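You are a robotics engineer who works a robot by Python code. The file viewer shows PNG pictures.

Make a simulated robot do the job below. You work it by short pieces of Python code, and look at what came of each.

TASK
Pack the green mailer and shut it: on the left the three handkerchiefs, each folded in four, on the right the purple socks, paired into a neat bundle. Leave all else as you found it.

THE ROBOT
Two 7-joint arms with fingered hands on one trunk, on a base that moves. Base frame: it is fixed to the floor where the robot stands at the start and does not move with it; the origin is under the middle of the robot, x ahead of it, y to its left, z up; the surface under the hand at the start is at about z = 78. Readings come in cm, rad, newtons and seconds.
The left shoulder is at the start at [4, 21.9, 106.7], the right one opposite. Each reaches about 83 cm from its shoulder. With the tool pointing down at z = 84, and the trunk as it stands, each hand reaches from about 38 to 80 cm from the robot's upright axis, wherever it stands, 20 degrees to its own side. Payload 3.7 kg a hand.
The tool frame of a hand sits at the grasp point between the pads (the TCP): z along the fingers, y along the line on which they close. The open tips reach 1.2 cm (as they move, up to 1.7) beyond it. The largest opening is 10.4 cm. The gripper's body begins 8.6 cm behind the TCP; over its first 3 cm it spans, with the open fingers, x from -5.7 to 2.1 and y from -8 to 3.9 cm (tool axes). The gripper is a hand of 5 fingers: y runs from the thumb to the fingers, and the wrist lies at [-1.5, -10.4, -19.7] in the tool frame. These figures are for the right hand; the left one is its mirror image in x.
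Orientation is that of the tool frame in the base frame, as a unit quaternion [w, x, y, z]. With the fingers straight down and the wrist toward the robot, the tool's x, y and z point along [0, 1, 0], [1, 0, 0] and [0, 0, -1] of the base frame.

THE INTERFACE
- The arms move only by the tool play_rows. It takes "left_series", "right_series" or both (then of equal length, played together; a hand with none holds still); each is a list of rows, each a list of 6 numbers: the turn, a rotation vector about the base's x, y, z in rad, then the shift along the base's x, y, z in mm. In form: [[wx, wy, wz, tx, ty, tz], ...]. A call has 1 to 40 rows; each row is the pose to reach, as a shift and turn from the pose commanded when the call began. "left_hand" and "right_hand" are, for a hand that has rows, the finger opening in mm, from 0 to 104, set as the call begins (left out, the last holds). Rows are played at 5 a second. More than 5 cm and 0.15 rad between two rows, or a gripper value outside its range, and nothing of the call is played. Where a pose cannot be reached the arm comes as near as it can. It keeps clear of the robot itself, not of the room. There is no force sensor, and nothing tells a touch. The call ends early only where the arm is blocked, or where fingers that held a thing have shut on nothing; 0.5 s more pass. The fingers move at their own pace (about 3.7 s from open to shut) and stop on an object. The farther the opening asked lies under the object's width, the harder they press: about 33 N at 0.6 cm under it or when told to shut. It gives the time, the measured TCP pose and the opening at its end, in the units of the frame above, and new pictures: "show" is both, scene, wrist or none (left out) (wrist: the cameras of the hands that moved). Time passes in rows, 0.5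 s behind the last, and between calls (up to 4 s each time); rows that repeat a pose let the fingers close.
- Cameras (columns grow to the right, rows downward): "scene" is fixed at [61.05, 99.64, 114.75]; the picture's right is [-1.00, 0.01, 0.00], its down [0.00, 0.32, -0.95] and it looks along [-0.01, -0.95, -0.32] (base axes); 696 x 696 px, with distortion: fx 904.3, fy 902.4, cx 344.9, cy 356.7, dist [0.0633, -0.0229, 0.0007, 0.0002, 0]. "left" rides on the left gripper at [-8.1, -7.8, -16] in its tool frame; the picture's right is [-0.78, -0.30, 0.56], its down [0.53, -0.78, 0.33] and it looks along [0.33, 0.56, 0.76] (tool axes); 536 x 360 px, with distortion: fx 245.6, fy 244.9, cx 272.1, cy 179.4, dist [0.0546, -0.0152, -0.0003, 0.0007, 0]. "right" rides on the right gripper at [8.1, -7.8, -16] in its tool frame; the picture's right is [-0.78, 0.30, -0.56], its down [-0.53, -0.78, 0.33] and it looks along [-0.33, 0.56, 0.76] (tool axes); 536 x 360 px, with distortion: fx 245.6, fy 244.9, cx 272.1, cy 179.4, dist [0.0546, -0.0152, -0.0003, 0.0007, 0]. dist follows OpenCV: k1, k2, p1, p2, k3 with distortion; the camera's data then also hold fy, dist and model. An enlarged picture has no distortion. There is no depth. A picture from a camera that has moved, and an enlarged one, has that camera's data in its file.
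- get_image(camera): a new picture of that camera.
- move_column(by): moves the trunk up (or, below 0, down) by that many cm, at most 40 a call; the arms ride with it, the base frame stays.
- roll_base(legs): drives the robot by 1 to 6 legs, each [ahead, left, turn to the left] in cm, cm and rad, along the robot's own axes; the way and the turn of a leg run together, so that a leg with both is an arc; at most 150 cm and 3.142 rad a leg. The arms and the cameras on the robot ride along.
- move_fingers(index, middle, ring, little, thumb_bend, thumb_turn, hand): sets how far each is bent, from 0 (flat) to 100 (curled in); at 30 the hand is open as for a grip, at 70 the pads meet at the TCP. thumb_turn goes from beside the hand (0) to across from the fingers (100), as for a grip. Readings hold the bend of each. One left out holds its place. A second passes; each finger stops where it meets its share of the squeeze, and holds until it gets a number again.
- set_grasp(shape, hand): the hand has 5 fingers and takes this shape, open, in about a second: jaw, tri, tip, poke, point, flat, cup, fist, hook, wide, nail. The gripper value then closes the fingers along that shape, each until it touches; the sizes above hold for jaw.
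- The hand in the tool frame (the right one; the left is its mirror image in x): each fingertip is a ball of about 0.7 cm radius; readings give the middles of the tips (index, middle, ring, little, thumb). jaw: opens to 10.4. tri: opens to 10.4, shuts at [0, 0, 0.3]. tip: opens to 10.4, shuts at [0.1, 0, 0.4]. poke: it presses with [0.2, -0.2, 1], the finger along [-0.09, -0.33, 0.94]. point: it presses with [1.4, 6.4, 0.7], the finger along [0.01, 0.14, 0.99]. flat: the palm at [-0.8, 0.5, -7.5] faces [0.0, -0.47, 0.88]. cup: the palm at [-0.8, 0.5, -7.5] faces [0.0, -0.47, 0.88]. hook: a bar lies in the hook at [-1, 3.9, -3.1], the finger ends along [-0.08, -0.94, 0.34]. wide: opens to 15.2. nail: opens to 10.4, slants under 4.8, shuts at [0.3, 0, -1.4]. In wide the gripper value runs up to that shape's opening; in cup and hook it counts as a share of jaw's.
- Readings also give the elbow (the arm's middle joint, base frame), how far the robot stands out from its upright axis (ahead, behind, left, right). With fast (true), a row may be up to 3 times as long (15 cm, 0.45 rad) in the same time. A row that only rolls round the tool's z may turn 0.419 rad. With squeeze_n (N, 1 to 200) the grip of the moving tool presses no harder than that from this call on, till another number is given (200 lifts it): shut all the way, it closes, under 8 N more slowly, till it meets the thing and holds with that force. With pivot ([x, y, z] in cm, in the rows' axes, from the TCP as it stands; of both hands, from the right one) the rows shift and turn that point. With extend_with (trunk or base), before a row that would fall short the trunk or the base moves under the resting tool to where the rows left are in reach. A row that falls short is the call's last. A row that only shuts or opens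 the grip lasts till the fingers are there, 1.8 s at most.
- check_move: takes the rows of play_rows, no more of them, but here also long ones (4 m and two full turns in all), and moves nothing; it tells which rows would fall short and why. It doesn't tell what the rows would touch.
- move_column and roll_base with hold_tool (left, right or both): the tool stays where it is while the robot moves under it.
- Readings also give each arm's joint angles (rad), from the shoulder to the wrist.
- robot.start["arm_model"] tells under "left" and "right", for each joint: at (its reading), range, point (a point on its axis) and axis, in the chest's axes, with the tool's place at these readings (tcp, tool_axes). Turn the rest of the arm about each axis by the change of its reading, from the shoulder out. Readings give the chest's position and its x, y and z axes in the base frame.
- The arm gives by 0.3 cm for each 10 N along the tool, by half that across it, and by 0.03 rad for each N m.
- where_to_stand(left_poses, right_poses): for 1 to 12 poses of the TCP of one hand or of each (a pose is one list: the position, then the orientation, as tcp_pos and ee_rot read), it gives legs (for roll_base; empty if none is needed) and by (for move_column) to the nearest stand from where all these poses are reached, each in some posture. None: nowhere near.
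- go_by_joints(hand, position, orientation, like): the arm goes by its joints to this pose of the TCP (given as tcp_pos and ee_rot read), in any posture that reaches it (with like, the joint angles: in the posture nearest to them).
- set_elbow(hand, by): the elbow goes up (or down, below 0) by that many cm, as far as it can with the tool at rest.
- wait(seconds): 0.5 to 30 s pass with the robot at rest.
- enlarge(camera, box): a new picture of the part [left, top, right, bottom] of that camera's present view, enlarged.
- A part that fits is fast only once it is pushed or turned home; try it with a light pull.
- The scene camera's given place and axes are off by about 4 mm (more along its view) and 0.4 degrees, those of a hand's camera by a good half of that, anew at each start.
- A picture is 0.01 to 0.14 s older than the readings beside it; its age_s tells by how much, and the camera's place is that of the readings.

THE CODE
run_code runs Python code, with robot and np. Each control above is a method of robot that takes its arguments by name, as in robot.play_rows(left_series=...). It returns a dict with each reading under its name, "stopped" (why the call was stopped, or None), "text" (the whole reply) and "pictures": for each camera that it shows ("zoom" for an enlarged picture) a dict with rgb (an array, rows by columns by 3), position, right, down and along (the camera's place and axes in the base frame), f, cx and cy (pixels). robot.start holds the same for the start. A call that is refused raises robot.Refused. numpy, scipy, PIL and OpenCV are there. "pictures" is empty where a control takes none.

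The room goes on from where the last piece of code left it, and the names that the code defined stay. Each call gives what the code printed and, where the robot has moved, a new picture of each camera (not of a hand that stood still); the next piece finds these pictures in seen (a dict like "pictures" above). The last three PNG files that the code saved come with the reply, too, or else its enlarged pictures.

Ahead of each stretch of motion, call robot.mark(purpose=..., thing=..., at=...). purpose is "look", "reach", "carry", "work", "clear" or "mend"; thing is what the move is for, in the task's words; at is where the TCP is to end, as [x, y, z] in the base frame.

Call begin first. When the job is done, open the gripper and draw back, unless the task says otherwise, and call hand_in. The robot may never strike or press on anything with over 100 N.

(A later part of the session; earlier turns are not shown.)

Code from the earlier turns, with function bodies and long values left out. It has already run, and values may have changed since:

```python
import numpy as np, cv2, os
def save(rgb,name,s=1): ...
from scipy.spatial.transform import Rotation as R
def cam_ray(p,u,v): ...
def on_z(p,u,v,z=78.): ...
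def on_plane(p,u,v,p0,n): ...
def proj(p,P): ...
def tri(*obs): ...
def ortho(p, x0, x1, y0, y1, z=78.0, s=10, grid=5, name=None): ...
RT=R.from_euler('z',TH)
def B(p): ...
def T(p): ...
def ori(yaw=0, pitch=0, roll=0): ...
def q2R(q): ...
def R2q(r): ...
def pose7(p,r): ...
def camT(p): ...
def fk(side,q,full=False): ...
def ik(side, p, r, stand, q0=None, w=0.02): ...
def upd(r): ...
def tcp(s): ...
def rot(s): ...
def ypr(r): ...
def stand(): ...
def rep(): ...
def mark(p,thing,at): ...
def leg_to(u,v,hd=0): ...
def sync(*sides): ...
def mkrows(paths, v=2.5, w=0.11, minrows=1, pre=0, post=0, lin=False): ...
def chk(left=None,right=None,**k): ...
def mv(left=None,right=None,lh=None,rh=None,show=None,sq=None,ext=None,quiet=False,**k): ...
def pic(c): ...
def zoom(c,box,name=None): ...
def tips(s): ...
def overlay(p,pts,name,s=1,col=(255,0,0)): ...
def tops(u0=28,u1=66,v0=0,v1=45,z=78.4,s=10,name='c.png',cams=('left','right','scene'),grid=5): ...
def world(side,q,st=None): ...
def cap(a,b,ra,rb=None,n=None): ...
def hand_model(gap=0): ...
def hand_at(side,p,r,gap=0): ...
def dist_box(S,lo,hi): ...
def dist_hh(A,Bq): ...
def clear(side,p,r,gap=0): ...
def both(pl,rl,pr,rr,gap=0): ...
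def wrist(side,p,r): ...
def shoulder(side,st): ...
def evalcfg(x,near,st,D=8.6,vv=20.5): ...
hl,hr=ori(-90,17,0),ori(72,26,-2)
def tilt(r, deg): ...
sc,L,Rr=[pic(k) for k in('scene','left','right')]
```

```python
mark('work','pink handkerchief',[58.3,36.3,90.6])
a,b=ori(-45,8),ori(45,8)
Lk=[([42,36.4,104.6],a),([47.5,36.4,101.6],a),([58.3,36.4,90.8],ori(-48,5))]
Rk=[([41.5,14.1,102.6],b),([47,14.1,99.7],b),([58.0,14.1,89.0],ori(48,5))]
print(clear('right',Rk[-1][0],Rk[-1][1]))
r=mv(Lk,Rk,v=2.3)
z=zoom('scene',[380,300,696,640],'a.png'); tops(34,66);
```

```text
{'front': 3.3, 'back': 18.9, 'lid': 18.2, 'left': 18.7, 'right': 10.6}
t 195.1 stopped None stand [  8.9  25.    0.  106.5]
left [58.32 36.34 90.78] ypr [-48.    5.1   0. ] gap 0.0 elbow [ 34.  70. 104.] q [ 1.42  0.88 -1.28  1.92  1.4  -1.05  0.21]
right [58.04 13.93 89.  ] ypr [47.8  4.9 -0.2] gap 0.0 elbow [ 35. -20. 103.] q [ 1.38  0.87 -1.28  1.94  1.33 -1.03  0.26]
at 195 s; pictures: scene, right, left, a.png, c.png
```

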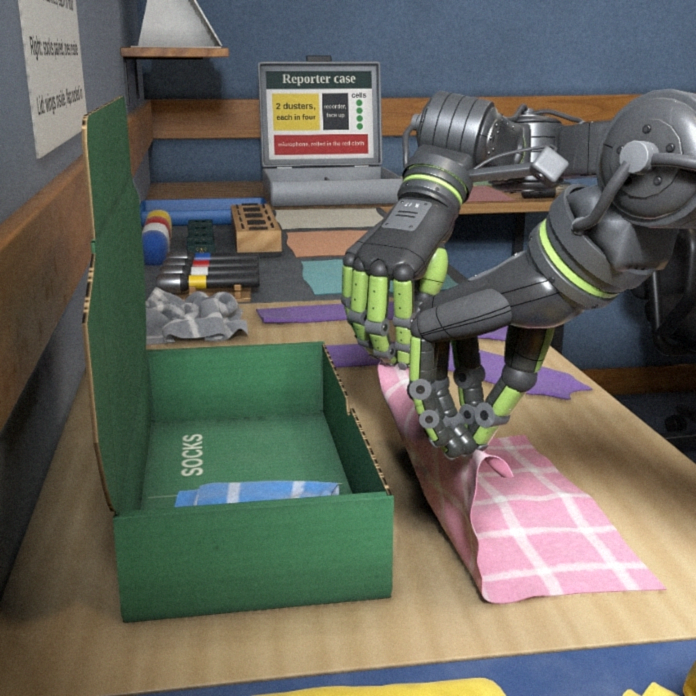

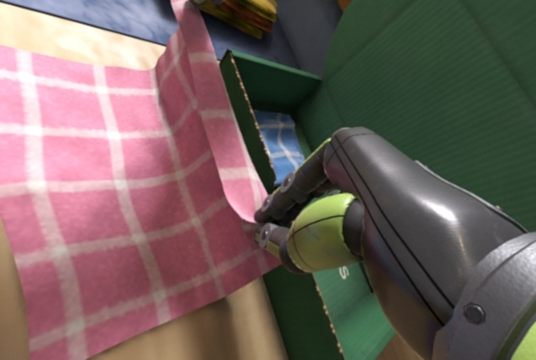

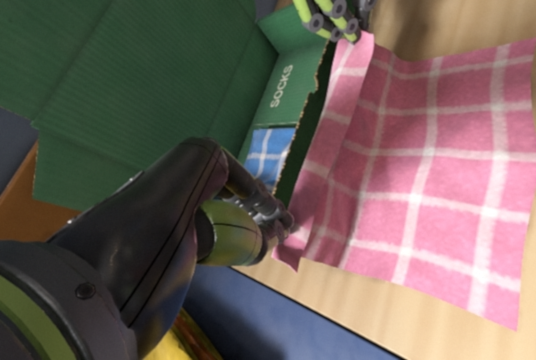

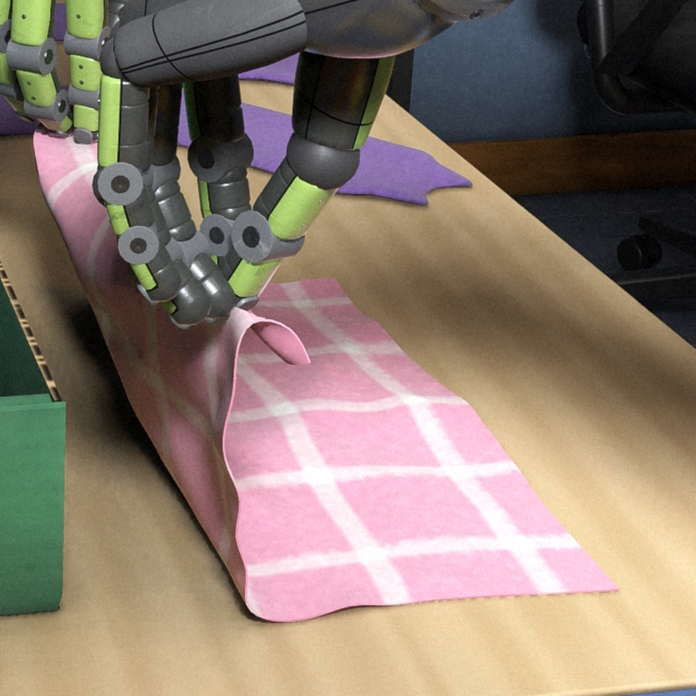

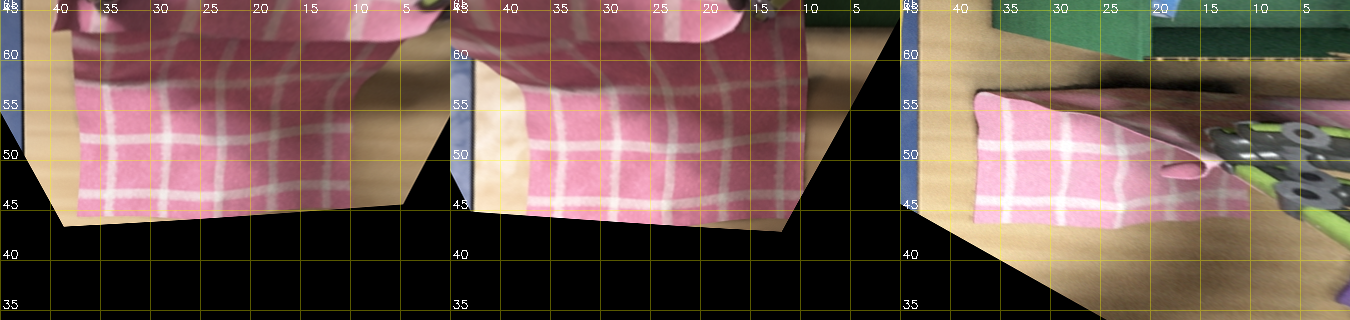

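```python
a,b=tilt(ori(-45,0),-18),tilt(ori(45,0),-18)
Lk=[([54.5,35.7,87],tilt(ori(-46,3),-10)),([50.3,35.2,83.0],a)]
Rk=[([55.3,13.2,86.2],tilt(ori(46,3),-10)),([51.9,12.5,83.0],b)]
chk(Lk+[([47.3,35.2,79.9],a)],Rk+[([48.9,12.5,79.9],b)])
r=mv(Lk,Rk,v=2.0)
z=zoom('scene',[440,380,696,636],'a.png'); zoom('left',[230,0,500,300],'b.png');
```

```text
8 rows: every row is in reach
left fingertips at the last pose, as now bent (base frame): [[41.4, 41.1, 79.5], [42.2, 42.5, 79.2], [43.2, 43.9, 79.3], [44.5, 45.1, 80.1], [41.5, 42.0, 79.7]]
right fingertips at the last pose, as now bent (base frame): [[46.2, 19.9, 79.5], [47.3, 18.9, 79.2], [48.7, 17.7, 79.1], [50.3, 16.9, 80.0], [46.0, 18.7, 79.8]]
t 197.0 stopped None stand [  8.9  25.    0.  106.7]
left [50.26 35.01 82.91] ypr [-46.5 -12.5 -12.8] gap 0.0 elbow [ 35.  69. 102.] q [ 1.32  0.83 -1.36  1.96  1.48 -1.18  0.38]
right [51.88 12.32 82.97] ypr [ 46.6 -12.6  13.2] gap 0.0 elbow [ 35. -20. 102.] q [ 1.32  0.86 -1.35  1.89  1.53 -1.18  0.28]
at 197 s; pictures: scene, right, left, a.png, b.png
```

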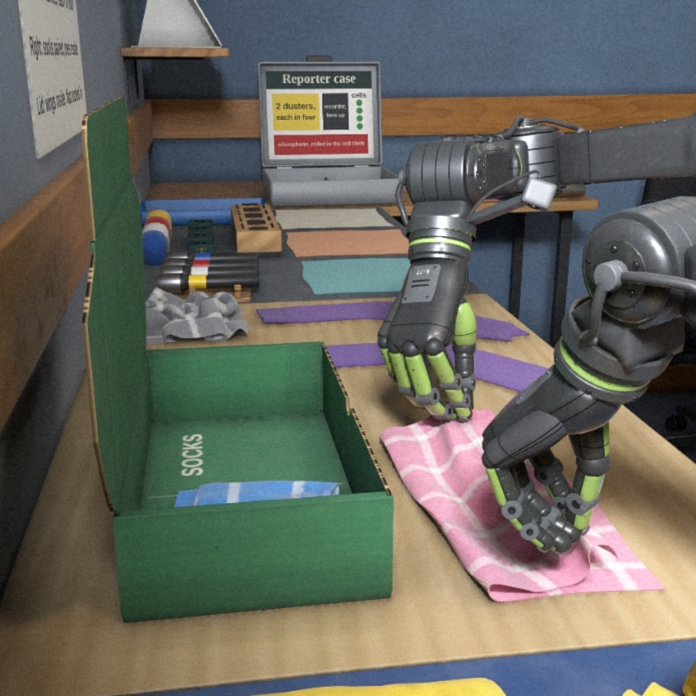

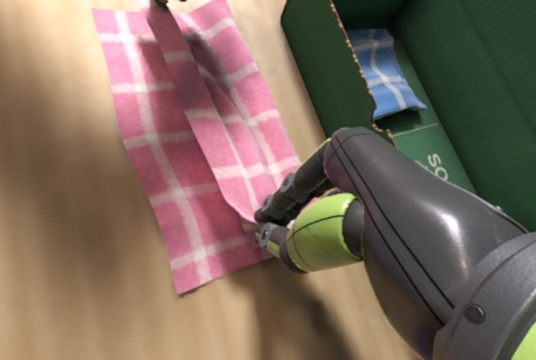

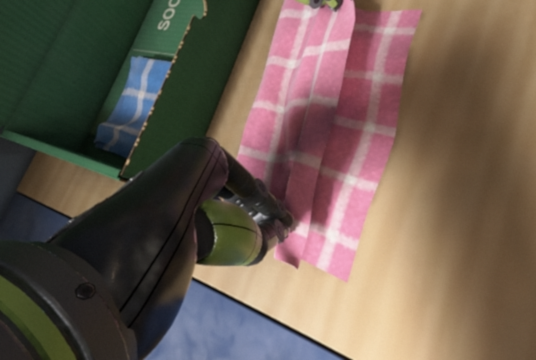

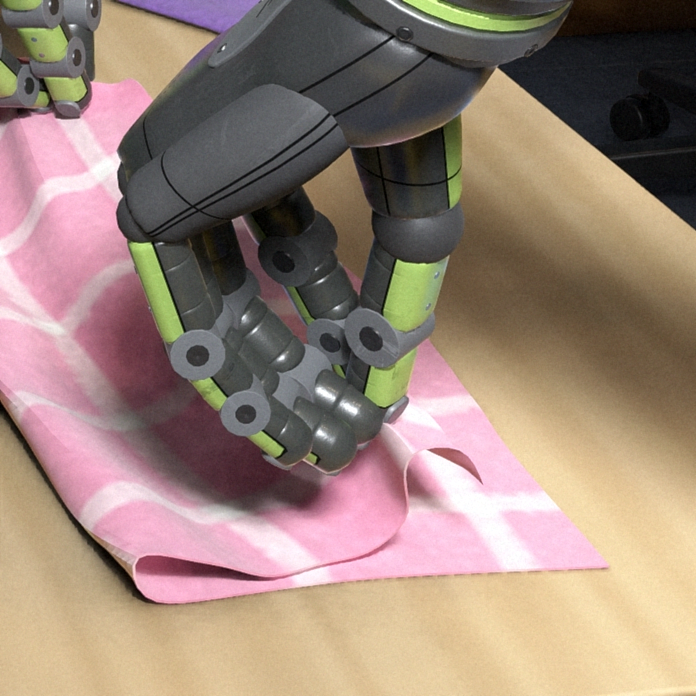

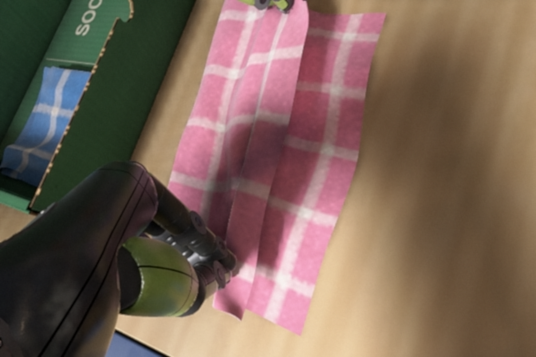

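```python
L,Rr=pic('left'),pic('right')
print('left tab',tri((z,483,484),(L,297,268)))
for zz in(81,82.5):
    print(zz,'hem L cam',[on_z(L,*p,zz).round(1) for p in((303,245),(320,160),(338,105),(353,30))],'R cam',[on_z(Rr,*p,zz).round(1) for p in((160,45),(185,112),(225,200))])
print('lower',on_z(L,345,281,78.2),on_z(L,421,10,78.2),on_z(Rr,91,8,78.2),on_z(Rr,177,295,78.2))
a_=ortho(L,40,62,6,42,s=16,z=82,grid=2);b_=ortho(Rr,40,62,6,42,s=16,z=82,grid=2);save(np.hstack([a_,b_]),'c.png')
```

```text
left tab (array([47.77, 37.57, 81.23]), [0.23, 0.23])
81 hem L cam [array([48.1, 35.6, 81. ]), array([49. , 28.3, 81. ]), array([49.1, 22.9, 81. ]), array([50.1, 15. , 81. ])] R cam [array([48.6, 31. , 81. ]), array([48.8, 24.1, 81. ]), array([49.7, 15.5, 81. ])]
82.5 hem L cam [array([47.8, 35.6, 82.5]), array([48.7, 28.8, 82.5]), array([48.7, 23.8, 82.5]), array([49.7, 16.5, 82.5])] R cam [array([48.4, 29.6, 82.5]), array([48.6, 23.3, 82.5]), array([49.5, 15.3, 82.5])]
lower [44.3619093  37.28474396 78.2       ] [44.92887725  9.84326197 78.2       ] [43.81439707 37.91564645 78.2       ] [44.14465006  9.6054654  78.2       ]
at 197 s; pictures: c.png
```

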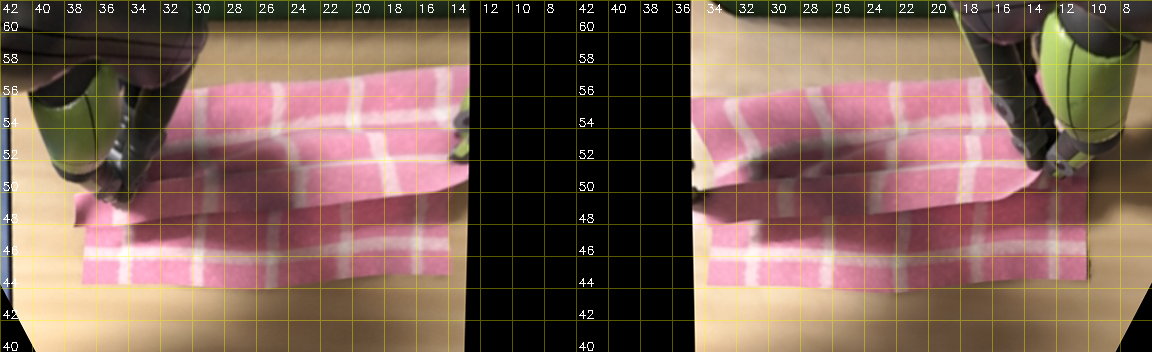

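```python
a,b=tilt(ori(-45,0),-10),tilt(ori(45,0),-10)
mark('work','pink handkerchief',[47.0,35,80])
r=mv([([47.0,35.0,80.1],a)],[([47.7,12.5,80.1],b)],v=1.5,quiet=True)
mark('clear','pink handkerchief',[47,33,86])
r=mv([([46.8,35.2,81.3],None),([47,33,86],ori(-62,0,0))],[([47.5,12.3,81.3],None),([51,13,86],ori(62,0,0))],lh=32,rh=32,pre=1,v=2.0)
z=zoom('scene',[380,380,696,640],'a.png'); tops(38,64,4,42,s=12,grid=2,z=78.4);
```

```text
t 201.8 stopped None stand [  8.9  25.    0.  106.8]
left [47.04 32.9  85.98] ypr [-62.  -0.   0.] gap 3.04 elbow [ 34.  70. 103.] q [ 1.36  0.91 -1.36  2.22  1.34 -1.05  0.25]
right [51.01 12.81 85.89] ypr [61.8  0.1  0.1] gap 3.32 elbow [ 32. -22. 103.] q [ 1.34  0.96 -1.33  2.09  1.46 -1.03  0.03]
at 202 s; pictures: scene, right, left, a.png, c.png
```

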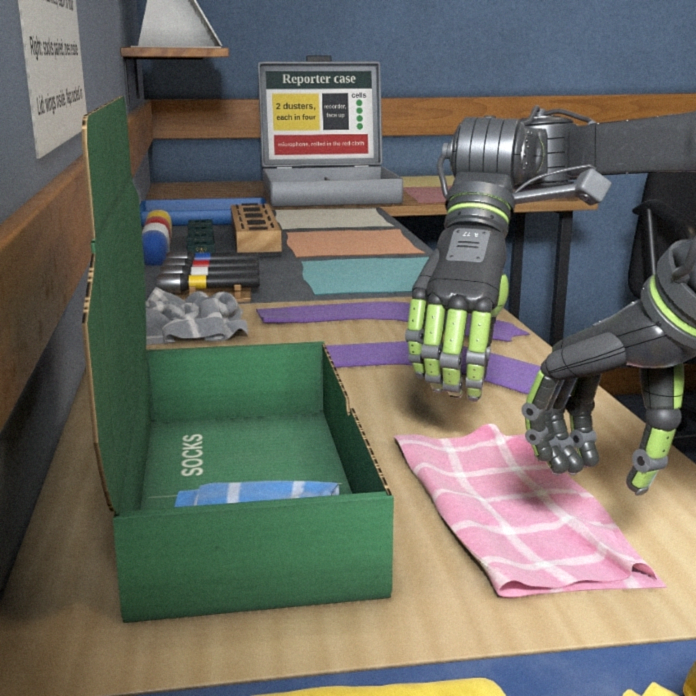

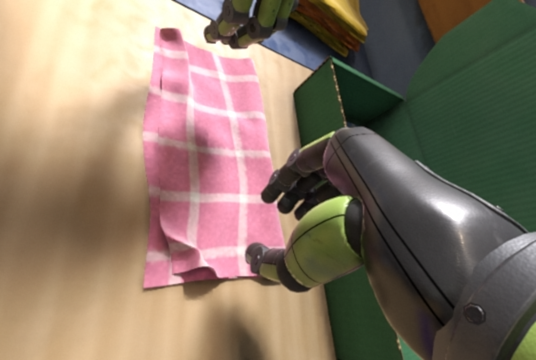

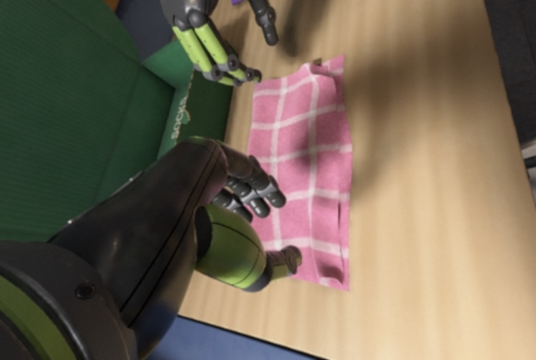

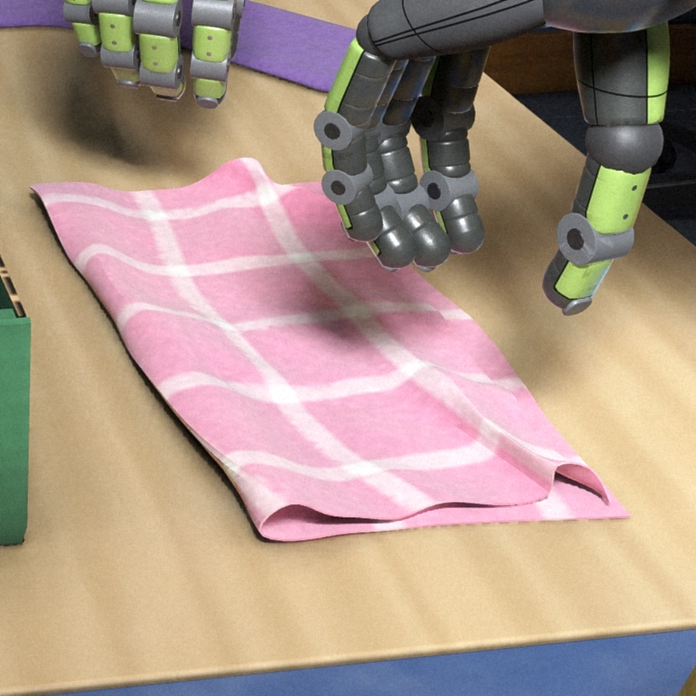

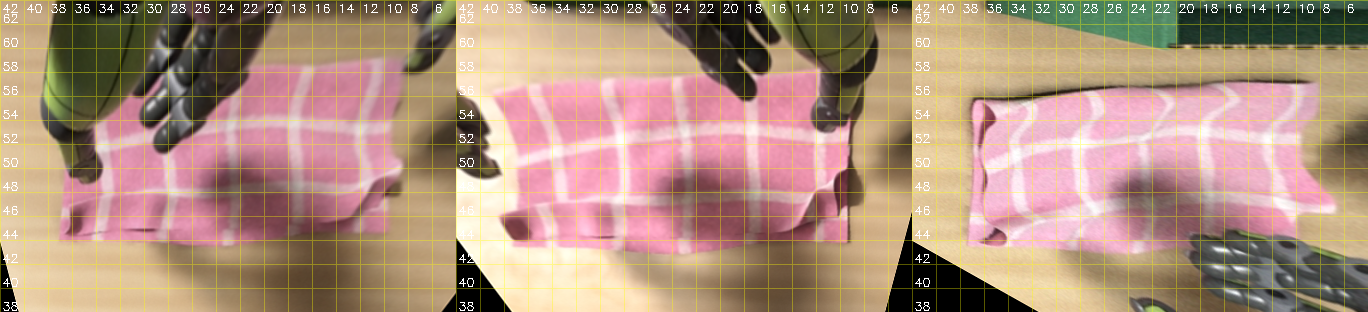

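```python
mark('reach','pink handkerchief',[46.05,23.6,79])
Lk=[([46,27.5,84.5],ori(-85,0,0)),([46.0,23.7,81.8],ori(-90,-0.2,0)),([46.05,23.6,78.9],None)];Rk=[([54.5,19,84.5],ori(85,0,0)),([54.8,23.6,81.8],ori(90,-0.2,0)),([54.75,23.6,78.85],None)]
r=mv(Lk,Rk,v=2.2)
r=mv([(None,None)],[(None,None)],lh=0,rh=0,post=1)
print(r['left_fingertips'],r['right_fingertips'])
zoom('scene',[400,400,680,640],'a.png')
mark('carry','pink handkerchief',[46,23.7,85])
r=mv([([46.1,23.7,85],ori(-90,6,0))],[([54.75,23.7,85],ori(88,6,0))],v=1.8)
zoom('scene',[400,380,680,640],'b.png');
```

```text
t 204.1 stopped None stand [  8.9  25.    0.  106.7]
left [46.02 23.42 79.4 ] ypr [-89.9  -0.2   0.2] gap 3.12 elbow [39. 62. 99.] q [ 1.26  0.57 -1.46  1.95  1.46 -0.98 -0.25]
right [54.78 23.48 79.32] ypr [89.9 -0.  -0.2] gap 3.36 elbow [ 40. -12.  99.] q [ 1.26  0.53 -1.38  1.62  1.64 -1.05 -0.59]
t 206.8 stopped None stand [  8.9  25.    0.  106.7]
left [46.09 23.44 79.45] ypr [-90.   -0.1   0.4] gap 0.0 elbow [39. 62. 99.] q [ 1.27  0.57 -1.46  1.95  1.46 -0.98 -0.26]
right [54.79 23.63 79.32] ypr [89.9 -0.  -0.3] gap 0.0 elbow [ 40. -12.  98.] q [ 1.26  0.53 -1.38  1.62  1.64 -1.05 -0.59]
[[-0.47, 0.48, 0.5], [1.09, 0.34, 0.38], [2.71, 0.0, 0.08], [4.3, 0.16, -1.23], [0.11, -1.01, 0.36]] [[0.47, 0.3, 0.41], [-1.15, -0.01, 0.33], [-2.64, -0.03, 0.01], [-4.25, 0.17, -1.2], [0.26, -1.07, 0.27]]
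t 208.5 stopped None stand [  8.9  25.    0.  106.7]
left [46.12 23.59 85.02] ypr [-90.2   6.1   0.1] gap 0.0 elbow [ 39.  64. 100.] q [ 1.3   0.63 -1.35  2.01  1.58 -0.98 -0.29]
right [54.74 23.53 84.92] ypr [88.1  6.  -0.1] gap 0.0 elbow [ 40. -13. 100.] q [ 1.3   0.59 -1.31  1.69  1.73 -1.04 -0.56]
at 209 s; pictures: scene, right, left, a.png, b.png
```

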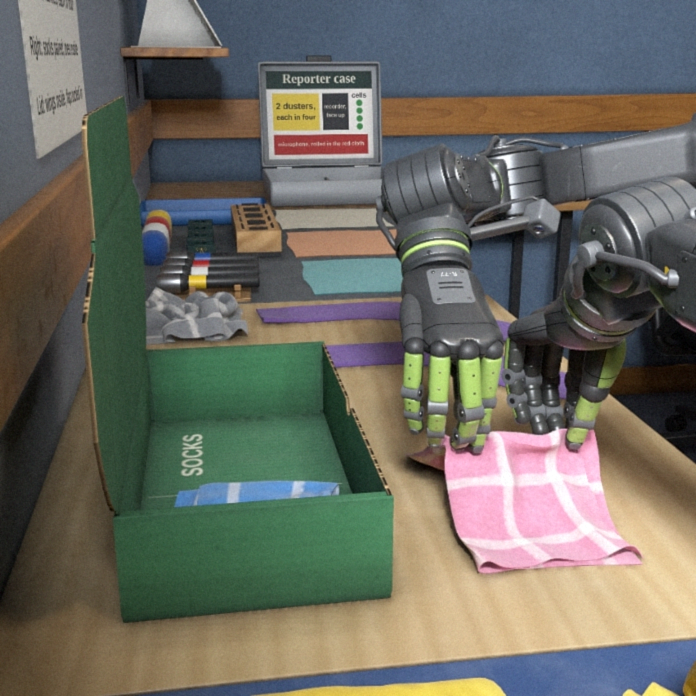

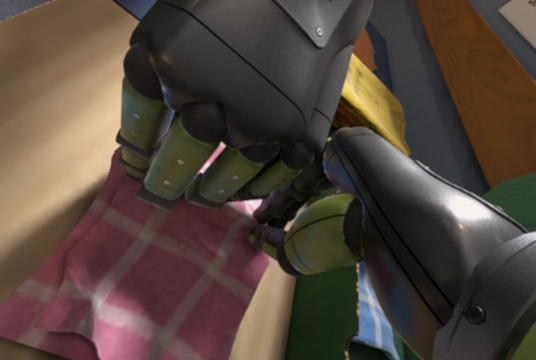

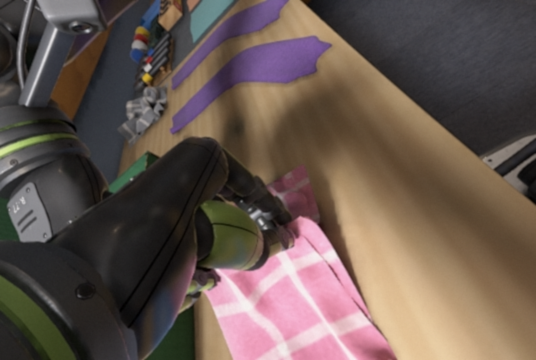

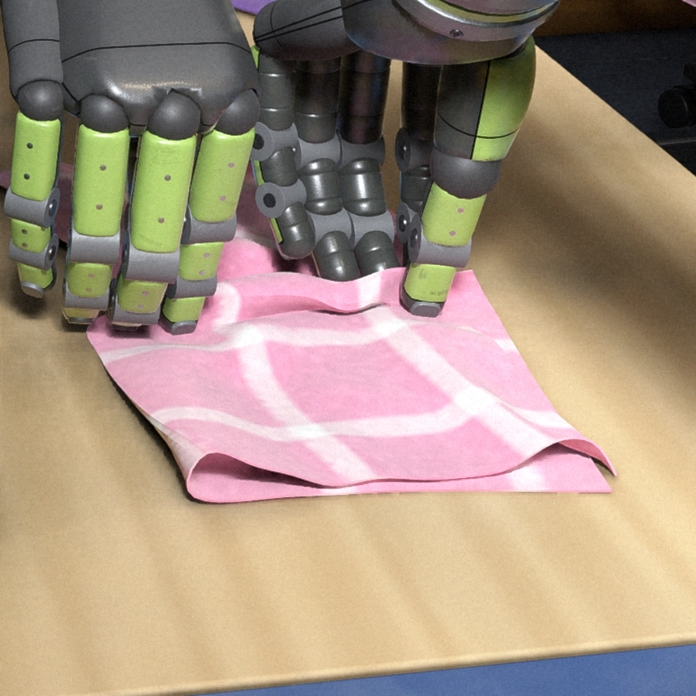

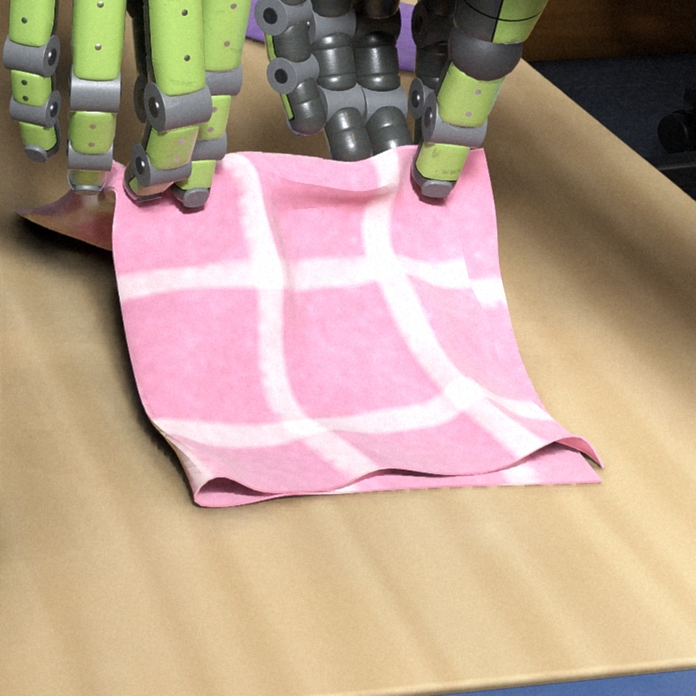

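```python
kL=[[46.6,24,93],[54,29,101.5],[66.6,39.8,101]];kR=[[55.3,24,93],[62.7,29.3,101.5],[75.2,40.3,101]]
Lk=[(kL[0],ori(-90,12,0)),(kL[1],hl),(kL[2],hl)];Rk=[(kR[0],ori(80,16,-1)),(kR[1],hr),(kR[2],hr)]
c=chk(Lk,Rk)
if 'every row' in c['text']:
    mark('carry','pink handkerchief',[66.9,21,81.7])
    r=mv(Lk,Rk,v=2.6)
    zoom('scene',[100,200,420,560],'a.png')
```

```text
17 rows: every row is in reach
left fingertips at the last pose, as now bent (base frame): [[59.7, 48.3, 100.7], [61.2, 48.8, 100.7], [62.7, 49.5, 100.9], [64.2, 49.9, 102.2], [60.0, 49.8, 100.3]]
right fingertips at the last pose, as now bent (base frame): [[67.9, 51.3, 100.7], [69.3, 50.7, 100.6], [71.1, 50.2, 101.0], [72.6, 49.7, 102.2], [67.9, 50.0, 100.2]]
t 213.0 stopped None stand [  8.9  25.    0.  106.8]
left [ 66.63  39.72 100.93] ypr [-90.2  17.    0.2] gap 0.0 elbow [ 41.  61. 107.] q [ 1.53  0.53 -1.02  0.91  2.08 -1.58 -1.1 ]
right [ 75.38  40.26 100.84] ypr [72.1 25.8 -2.1] gap 0.0 elbow [ 43.  12. 110.] q [ 1.65 -0.23 -1.11  0.24  2.   -0.99 -1.01]
at 213 s; pictures: scene, right, left, a.png
```

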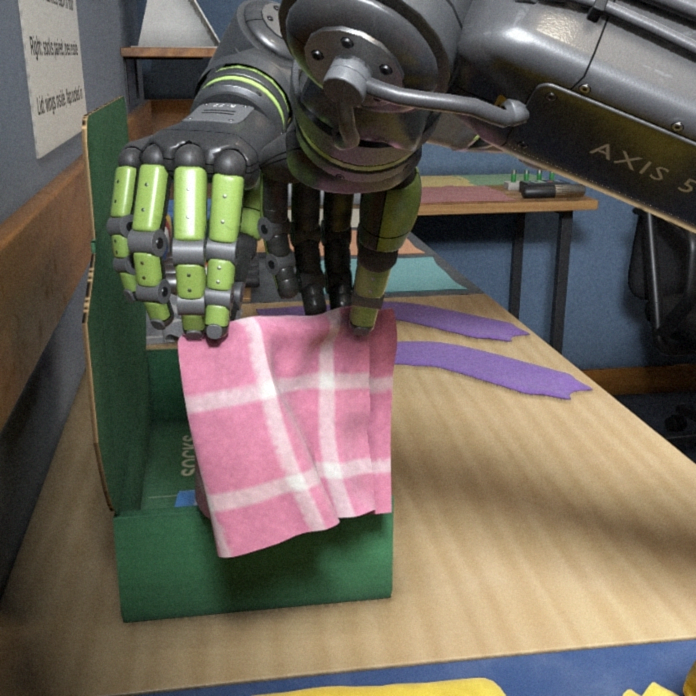

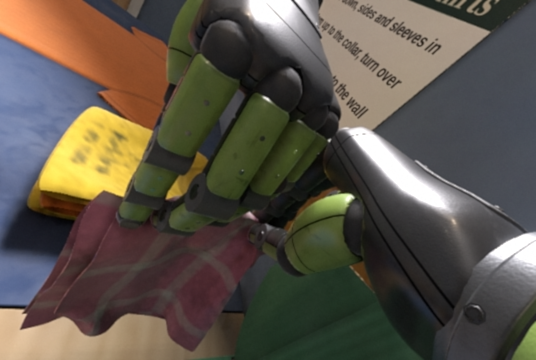

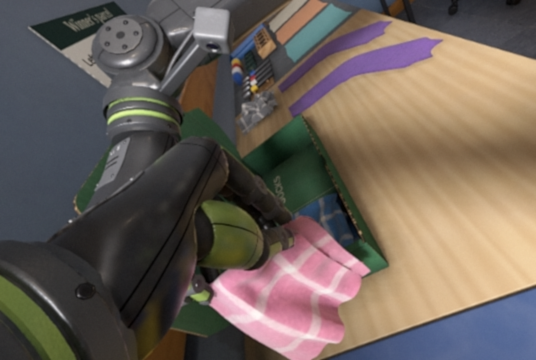

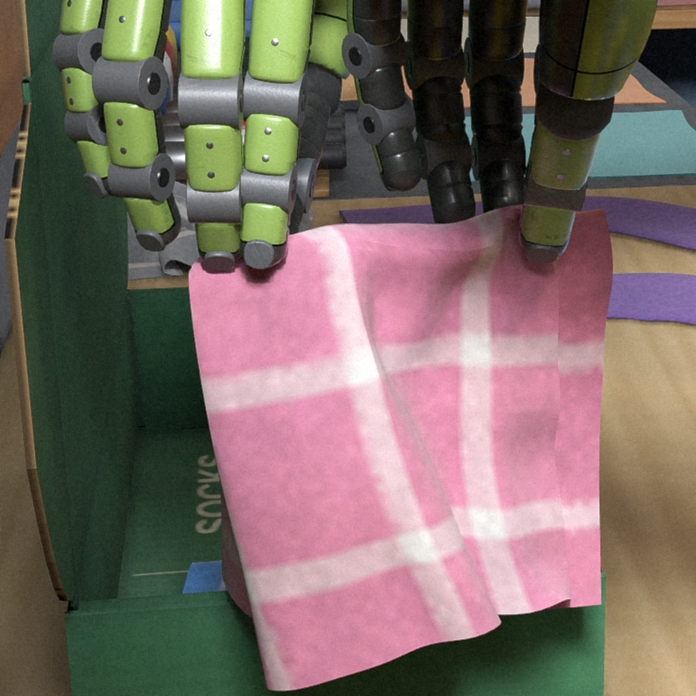

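```python
Rr=camT(seen['right']); print(on_z(Rr,195,352,88.8),on_z(Rr,22,328,88.8))
kL=[[66.9,39.8,95],[67.0,33,91],[67.1,27,86.8],[67.1,22.8,83.4],[67.1,20.9,81.7]]
kR=[[75.6,40.3,95],[75.8,33,91],[75.9,26.9,86.8],[75.9,22.6,83.4],[75.9,20.7,81.6]]
c=chk([(p,hl) for p in kL],[(p,hr) for p in kR])
if 'every row' in c['text']:
    r=mv([(p,hl) for p in kL],[(p,hr) for p in kR],v=2.2)
    zoom('left',[180,180,400,360],'a.png')
```

```text
[76.22979437 35.3782501  88.8       ] [64.45569481 37.46513158 88.8       ]
14 rows: every row is in reach
left fingertips at the last pose, as now bent (base frame): [[63.0, 29.7, 81.4], [64.5, 30.1, 81.4], [66.0, 30.8, 81.6], [67.5, 31.3, 82.9], [63.3, 31.2, 81.0]]
right fingertips at the last pose, as now bent (base frame): [[71.5, 32.0, 81.3], [72.9, 31.4, 81.2], [74.7, 30.9, 81.6], [76.2, 30.4, 82.8], [71.6, 30.7, 80.8]]
t 217.2 stopped None stand [  8.9  25.    0.  106.7]
left [67.06 20.63 81.69] ypr [-90.1  17.1  -0.1] gap 0.0 elbow [43. 51. 97.] q [ 1.24  0.2  -1.14  0.87  1.93 -1.14 -1.17]
right [75.9  20.56 81.54] ypr [71.8 25.8 -1.8] gap 0.0 elbow [43. -5. 98.] q [ 1.25  0.29 -1.18  0.66  2.18 -0.94 -1.32]
at 217 s; pictures: scene, right, left, a.png
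```

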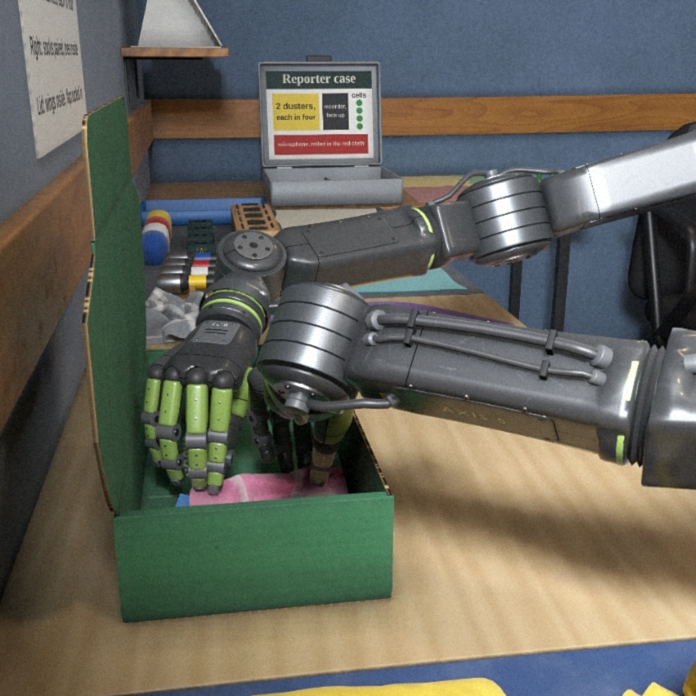

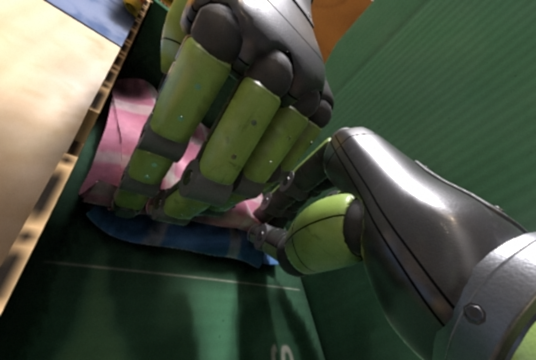

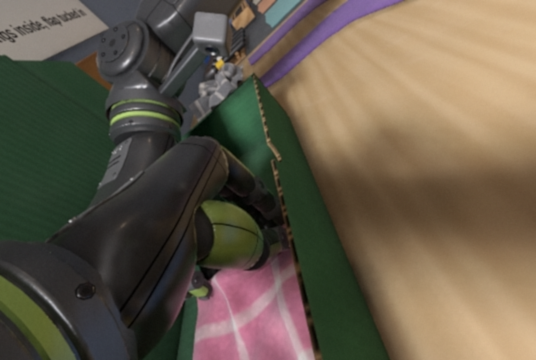

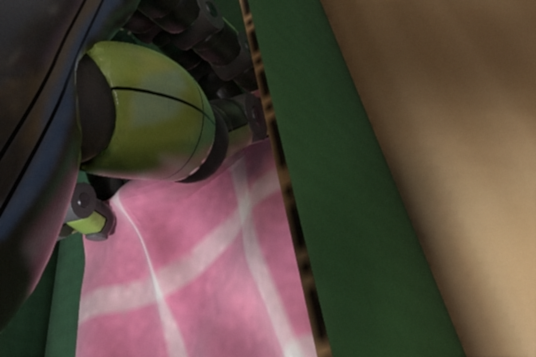

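```python
mark('clear','pink handkerchief',[64,30,96])
r=mv([([67.1,20.7,84],None),([67.1,23,89.5],None),([64,30,96],ori(-70,15,5))],[([75.7,20.4,84],None),([75.3,19,89.5],None),([72,11,96],ori(50,24,-2))],lh=20,rh=20,pre=1,v=2.6)
zoom('right',[50,110,220,260],'a.png');zoom('left',[260,190,380,330],'b.png');zoom('left',[270,15,350,85],'c.png');
```

```text
t 220.9 stopped None stand [  8.9  25.    0.  106.7]
left [63.98 29.83 95.96] ypr [-70.1  15.2   4.8] gap 2.18 elbow [ 39.  65. 104.] q [ 1.46  0.66 -1.22  1.58  1.72 -0.97 -0.4 ]
right [71.96 10.81 95.99] ypr [50.  23.9 -1.8] gap 1.98 elbow [ 36. -19. 106.] q [ 1.54  0.81 -1.42  1.44  1.84 -0.66 -0.38]
at 221 s; pictures: scene, right, left, a.png, b.png, c.png
```

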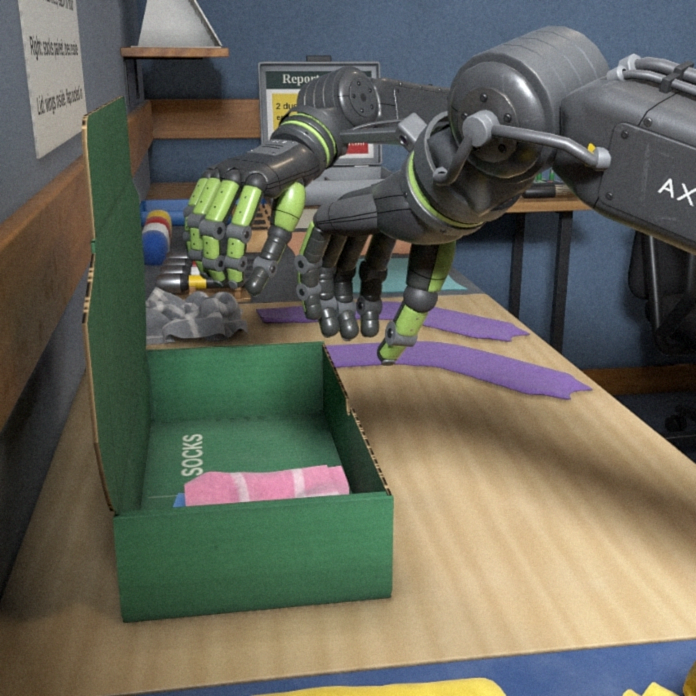

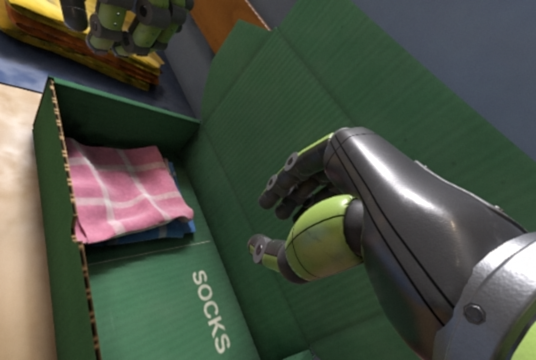

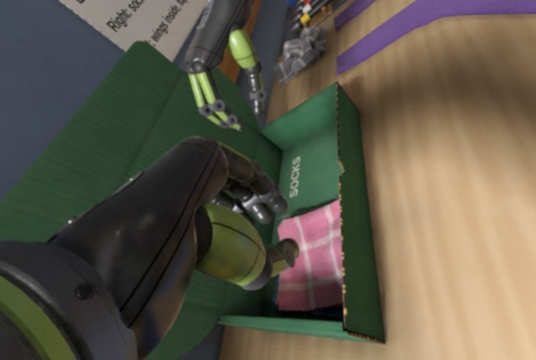

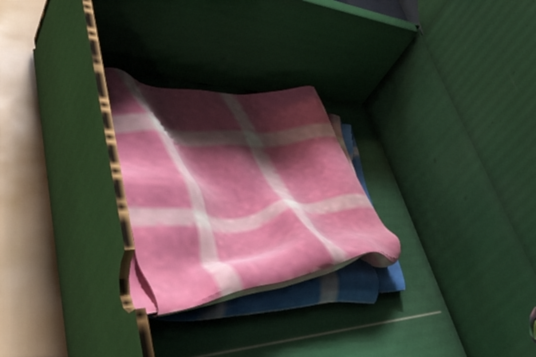

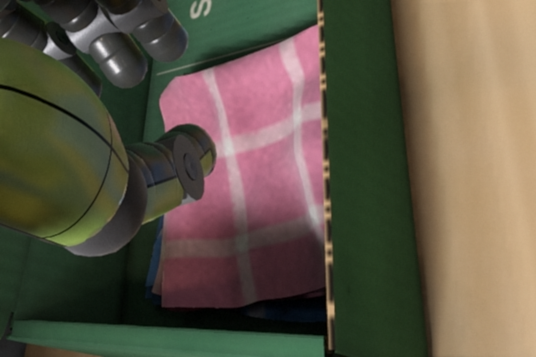

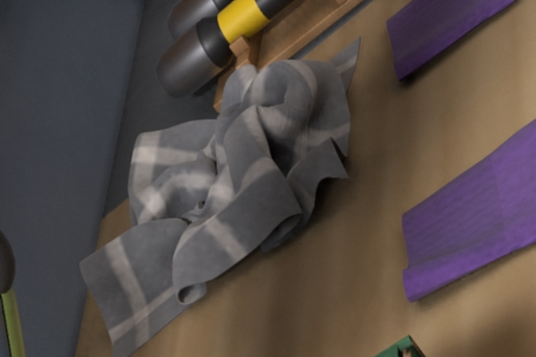

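```python
sc=pic('scene'); print(on_z(sc,690,425,3).round(0))
mark('reach','grey handkerchief',[72,-35,96])
r=upd(robot.roll_base(legs=[leg_to(8.5,-21)])); sync(); rep()
Lk=[([68,-25,90],ori(-45,5,0))];Rk=[([68,-43,91],ori(35,5,0))]
r=mv(Lk,Rk,lh=32,rh=32,v=2.6)
za=zoom('right',[150,70,330,260]); zb=zoom('left',[230,70,410,260]); save(np.hstack([za['rgb'],zb['rgb']]),'a.png',1.5)
a=ortho(za,64,90,-50,-22,s=24,z=79.5,grid=2);b=ortho(zb,64,90,-50,-22,s=24,z=79.5,grid=2);save(np.hstack([a,b]),'c.png')
```

```text
[ -74. -154.    3.]
t 223.7 stopped None stand [  8.9 -22.3   0.3 106.7]
left [ 63.81 -16.98  95.99] ypr [-70.   14.8   5.1] gap 2.18 elbow [ 39.  18. 104.] q [ 1.46  0.66 -1.22  1.58  1.72 -0.97 -0.4 ]
right [ 71.81 -35.99  95.98] ypr [50.1 24.  -1.7] gap 1.98 elbow [ 36. -65. 106.] q [ 1.55  0.8  -1.43  1.44  1.83 -0.66 -0.37]
t 225.3 stopped None stand [  8.9 -22.3   0.3 106.7]
left [ 68.01 -24.86  89.99] ypr [-44.7   5.3   0. ] gap 3.3 elbow [ 43.   9. 105.] q [ 1.52  0.34 -1.41  1.37  1.3  -0.98  0.29]
right [ 68.03 -42.84  91.03] ypr [35.2  5.1  0.2] gap 3.08 elbow [ 34. -67. 108.] q [ 1.66  0.9  -1.59  1.55  1.58 -0.88  0.06]
at 225 s; pictures: scene, right, left, a.png, c.png
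```

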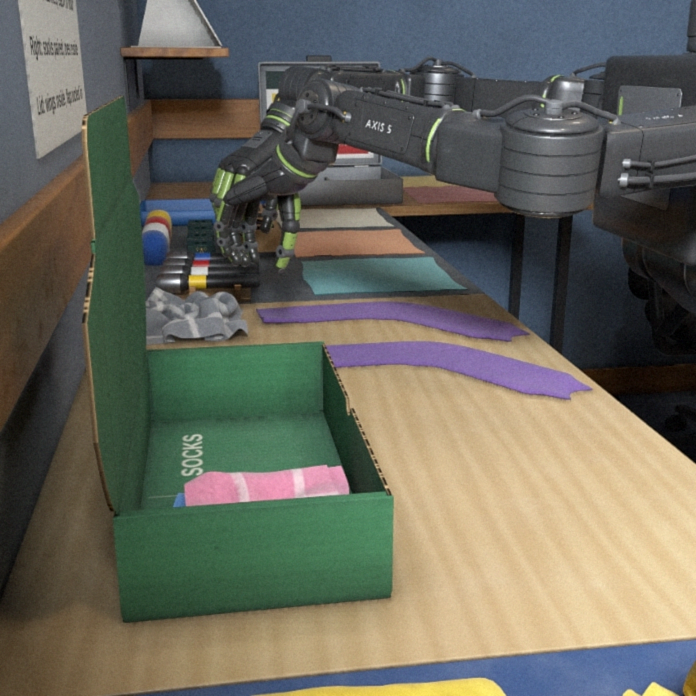

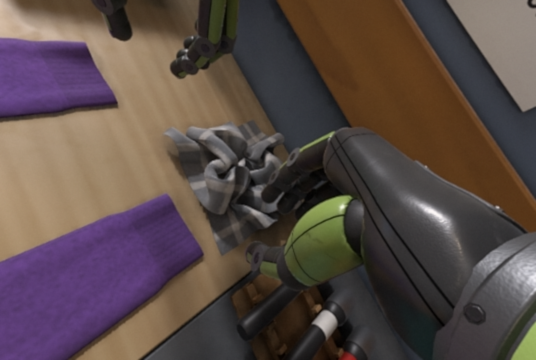

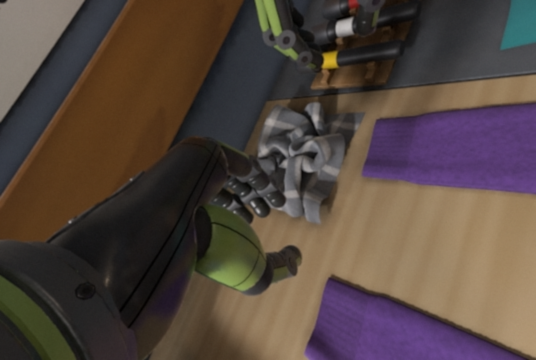

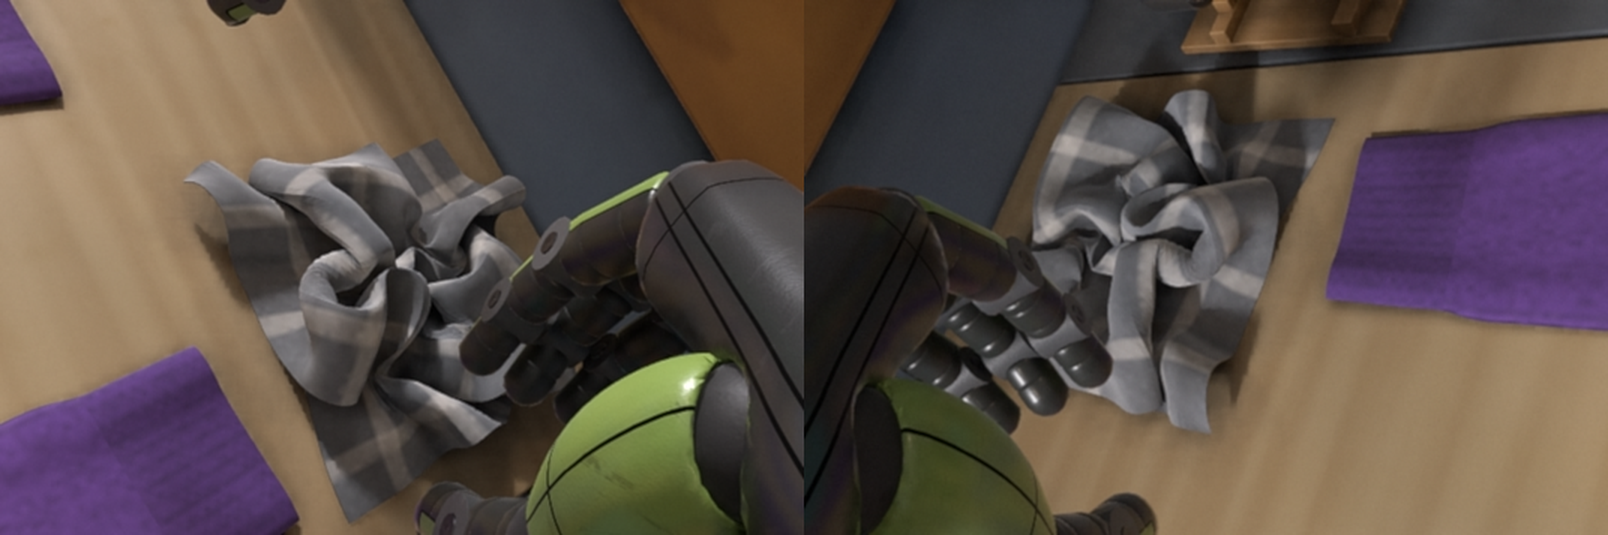

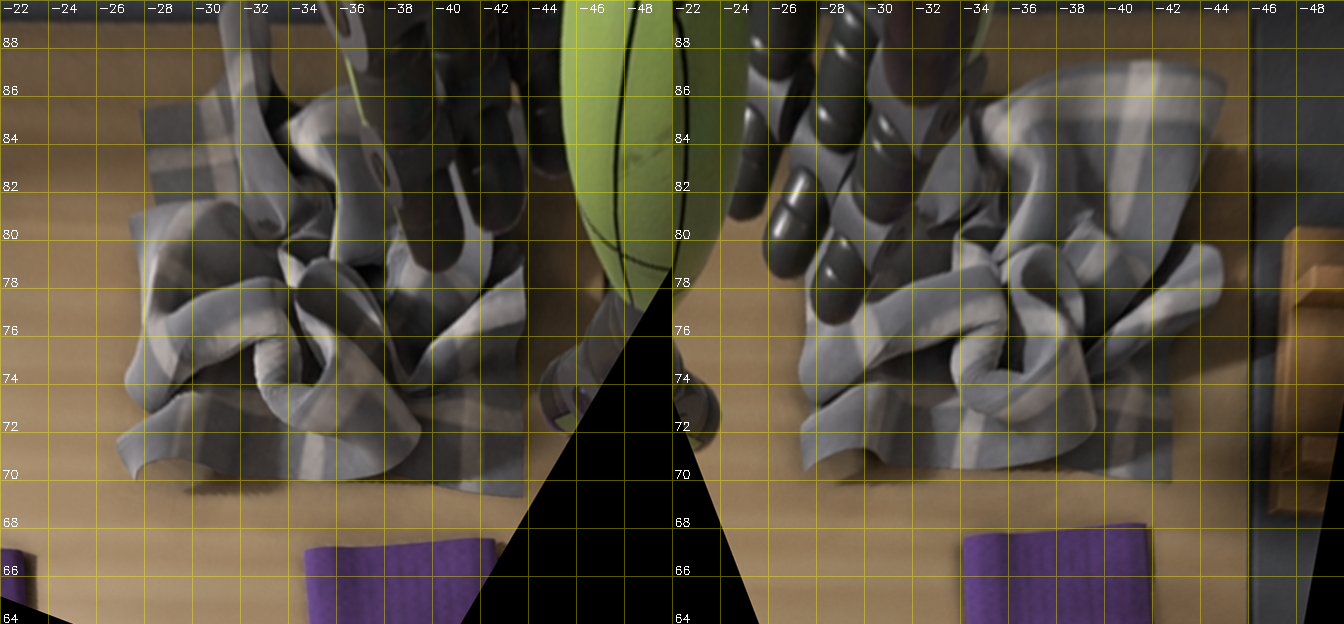

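```python
za=zoom('right',[158,112,228,172]); zb=zoom('left',[285,170,355,235]); zs=zoom('scene',[160,275,260,350])
save(np.hstack([za['rgb'],zb['rgb']]),'a.png',1.4); save(zs['rgb'],'b.png')
L,Rr,sc=pic('left'),pic('right'),pic('scene')
print('LN',tri((L,320.5,222.5),(Rr,163.5,134)),'RN',tri((L,363.5,113),(Rr,223,255)),on_z(Rr,223,255,78.2))
```

```text
LN (array([ 70.23, -27.61,  79.58]), [0.13, 0.13]) RN (array([ 70.8 , -43.98,  77.56]), [0.31, 0.31]) [ 70.12675837 -43.93916369  78.2       ]
at 225 s; pictures: a.png, b.png
```

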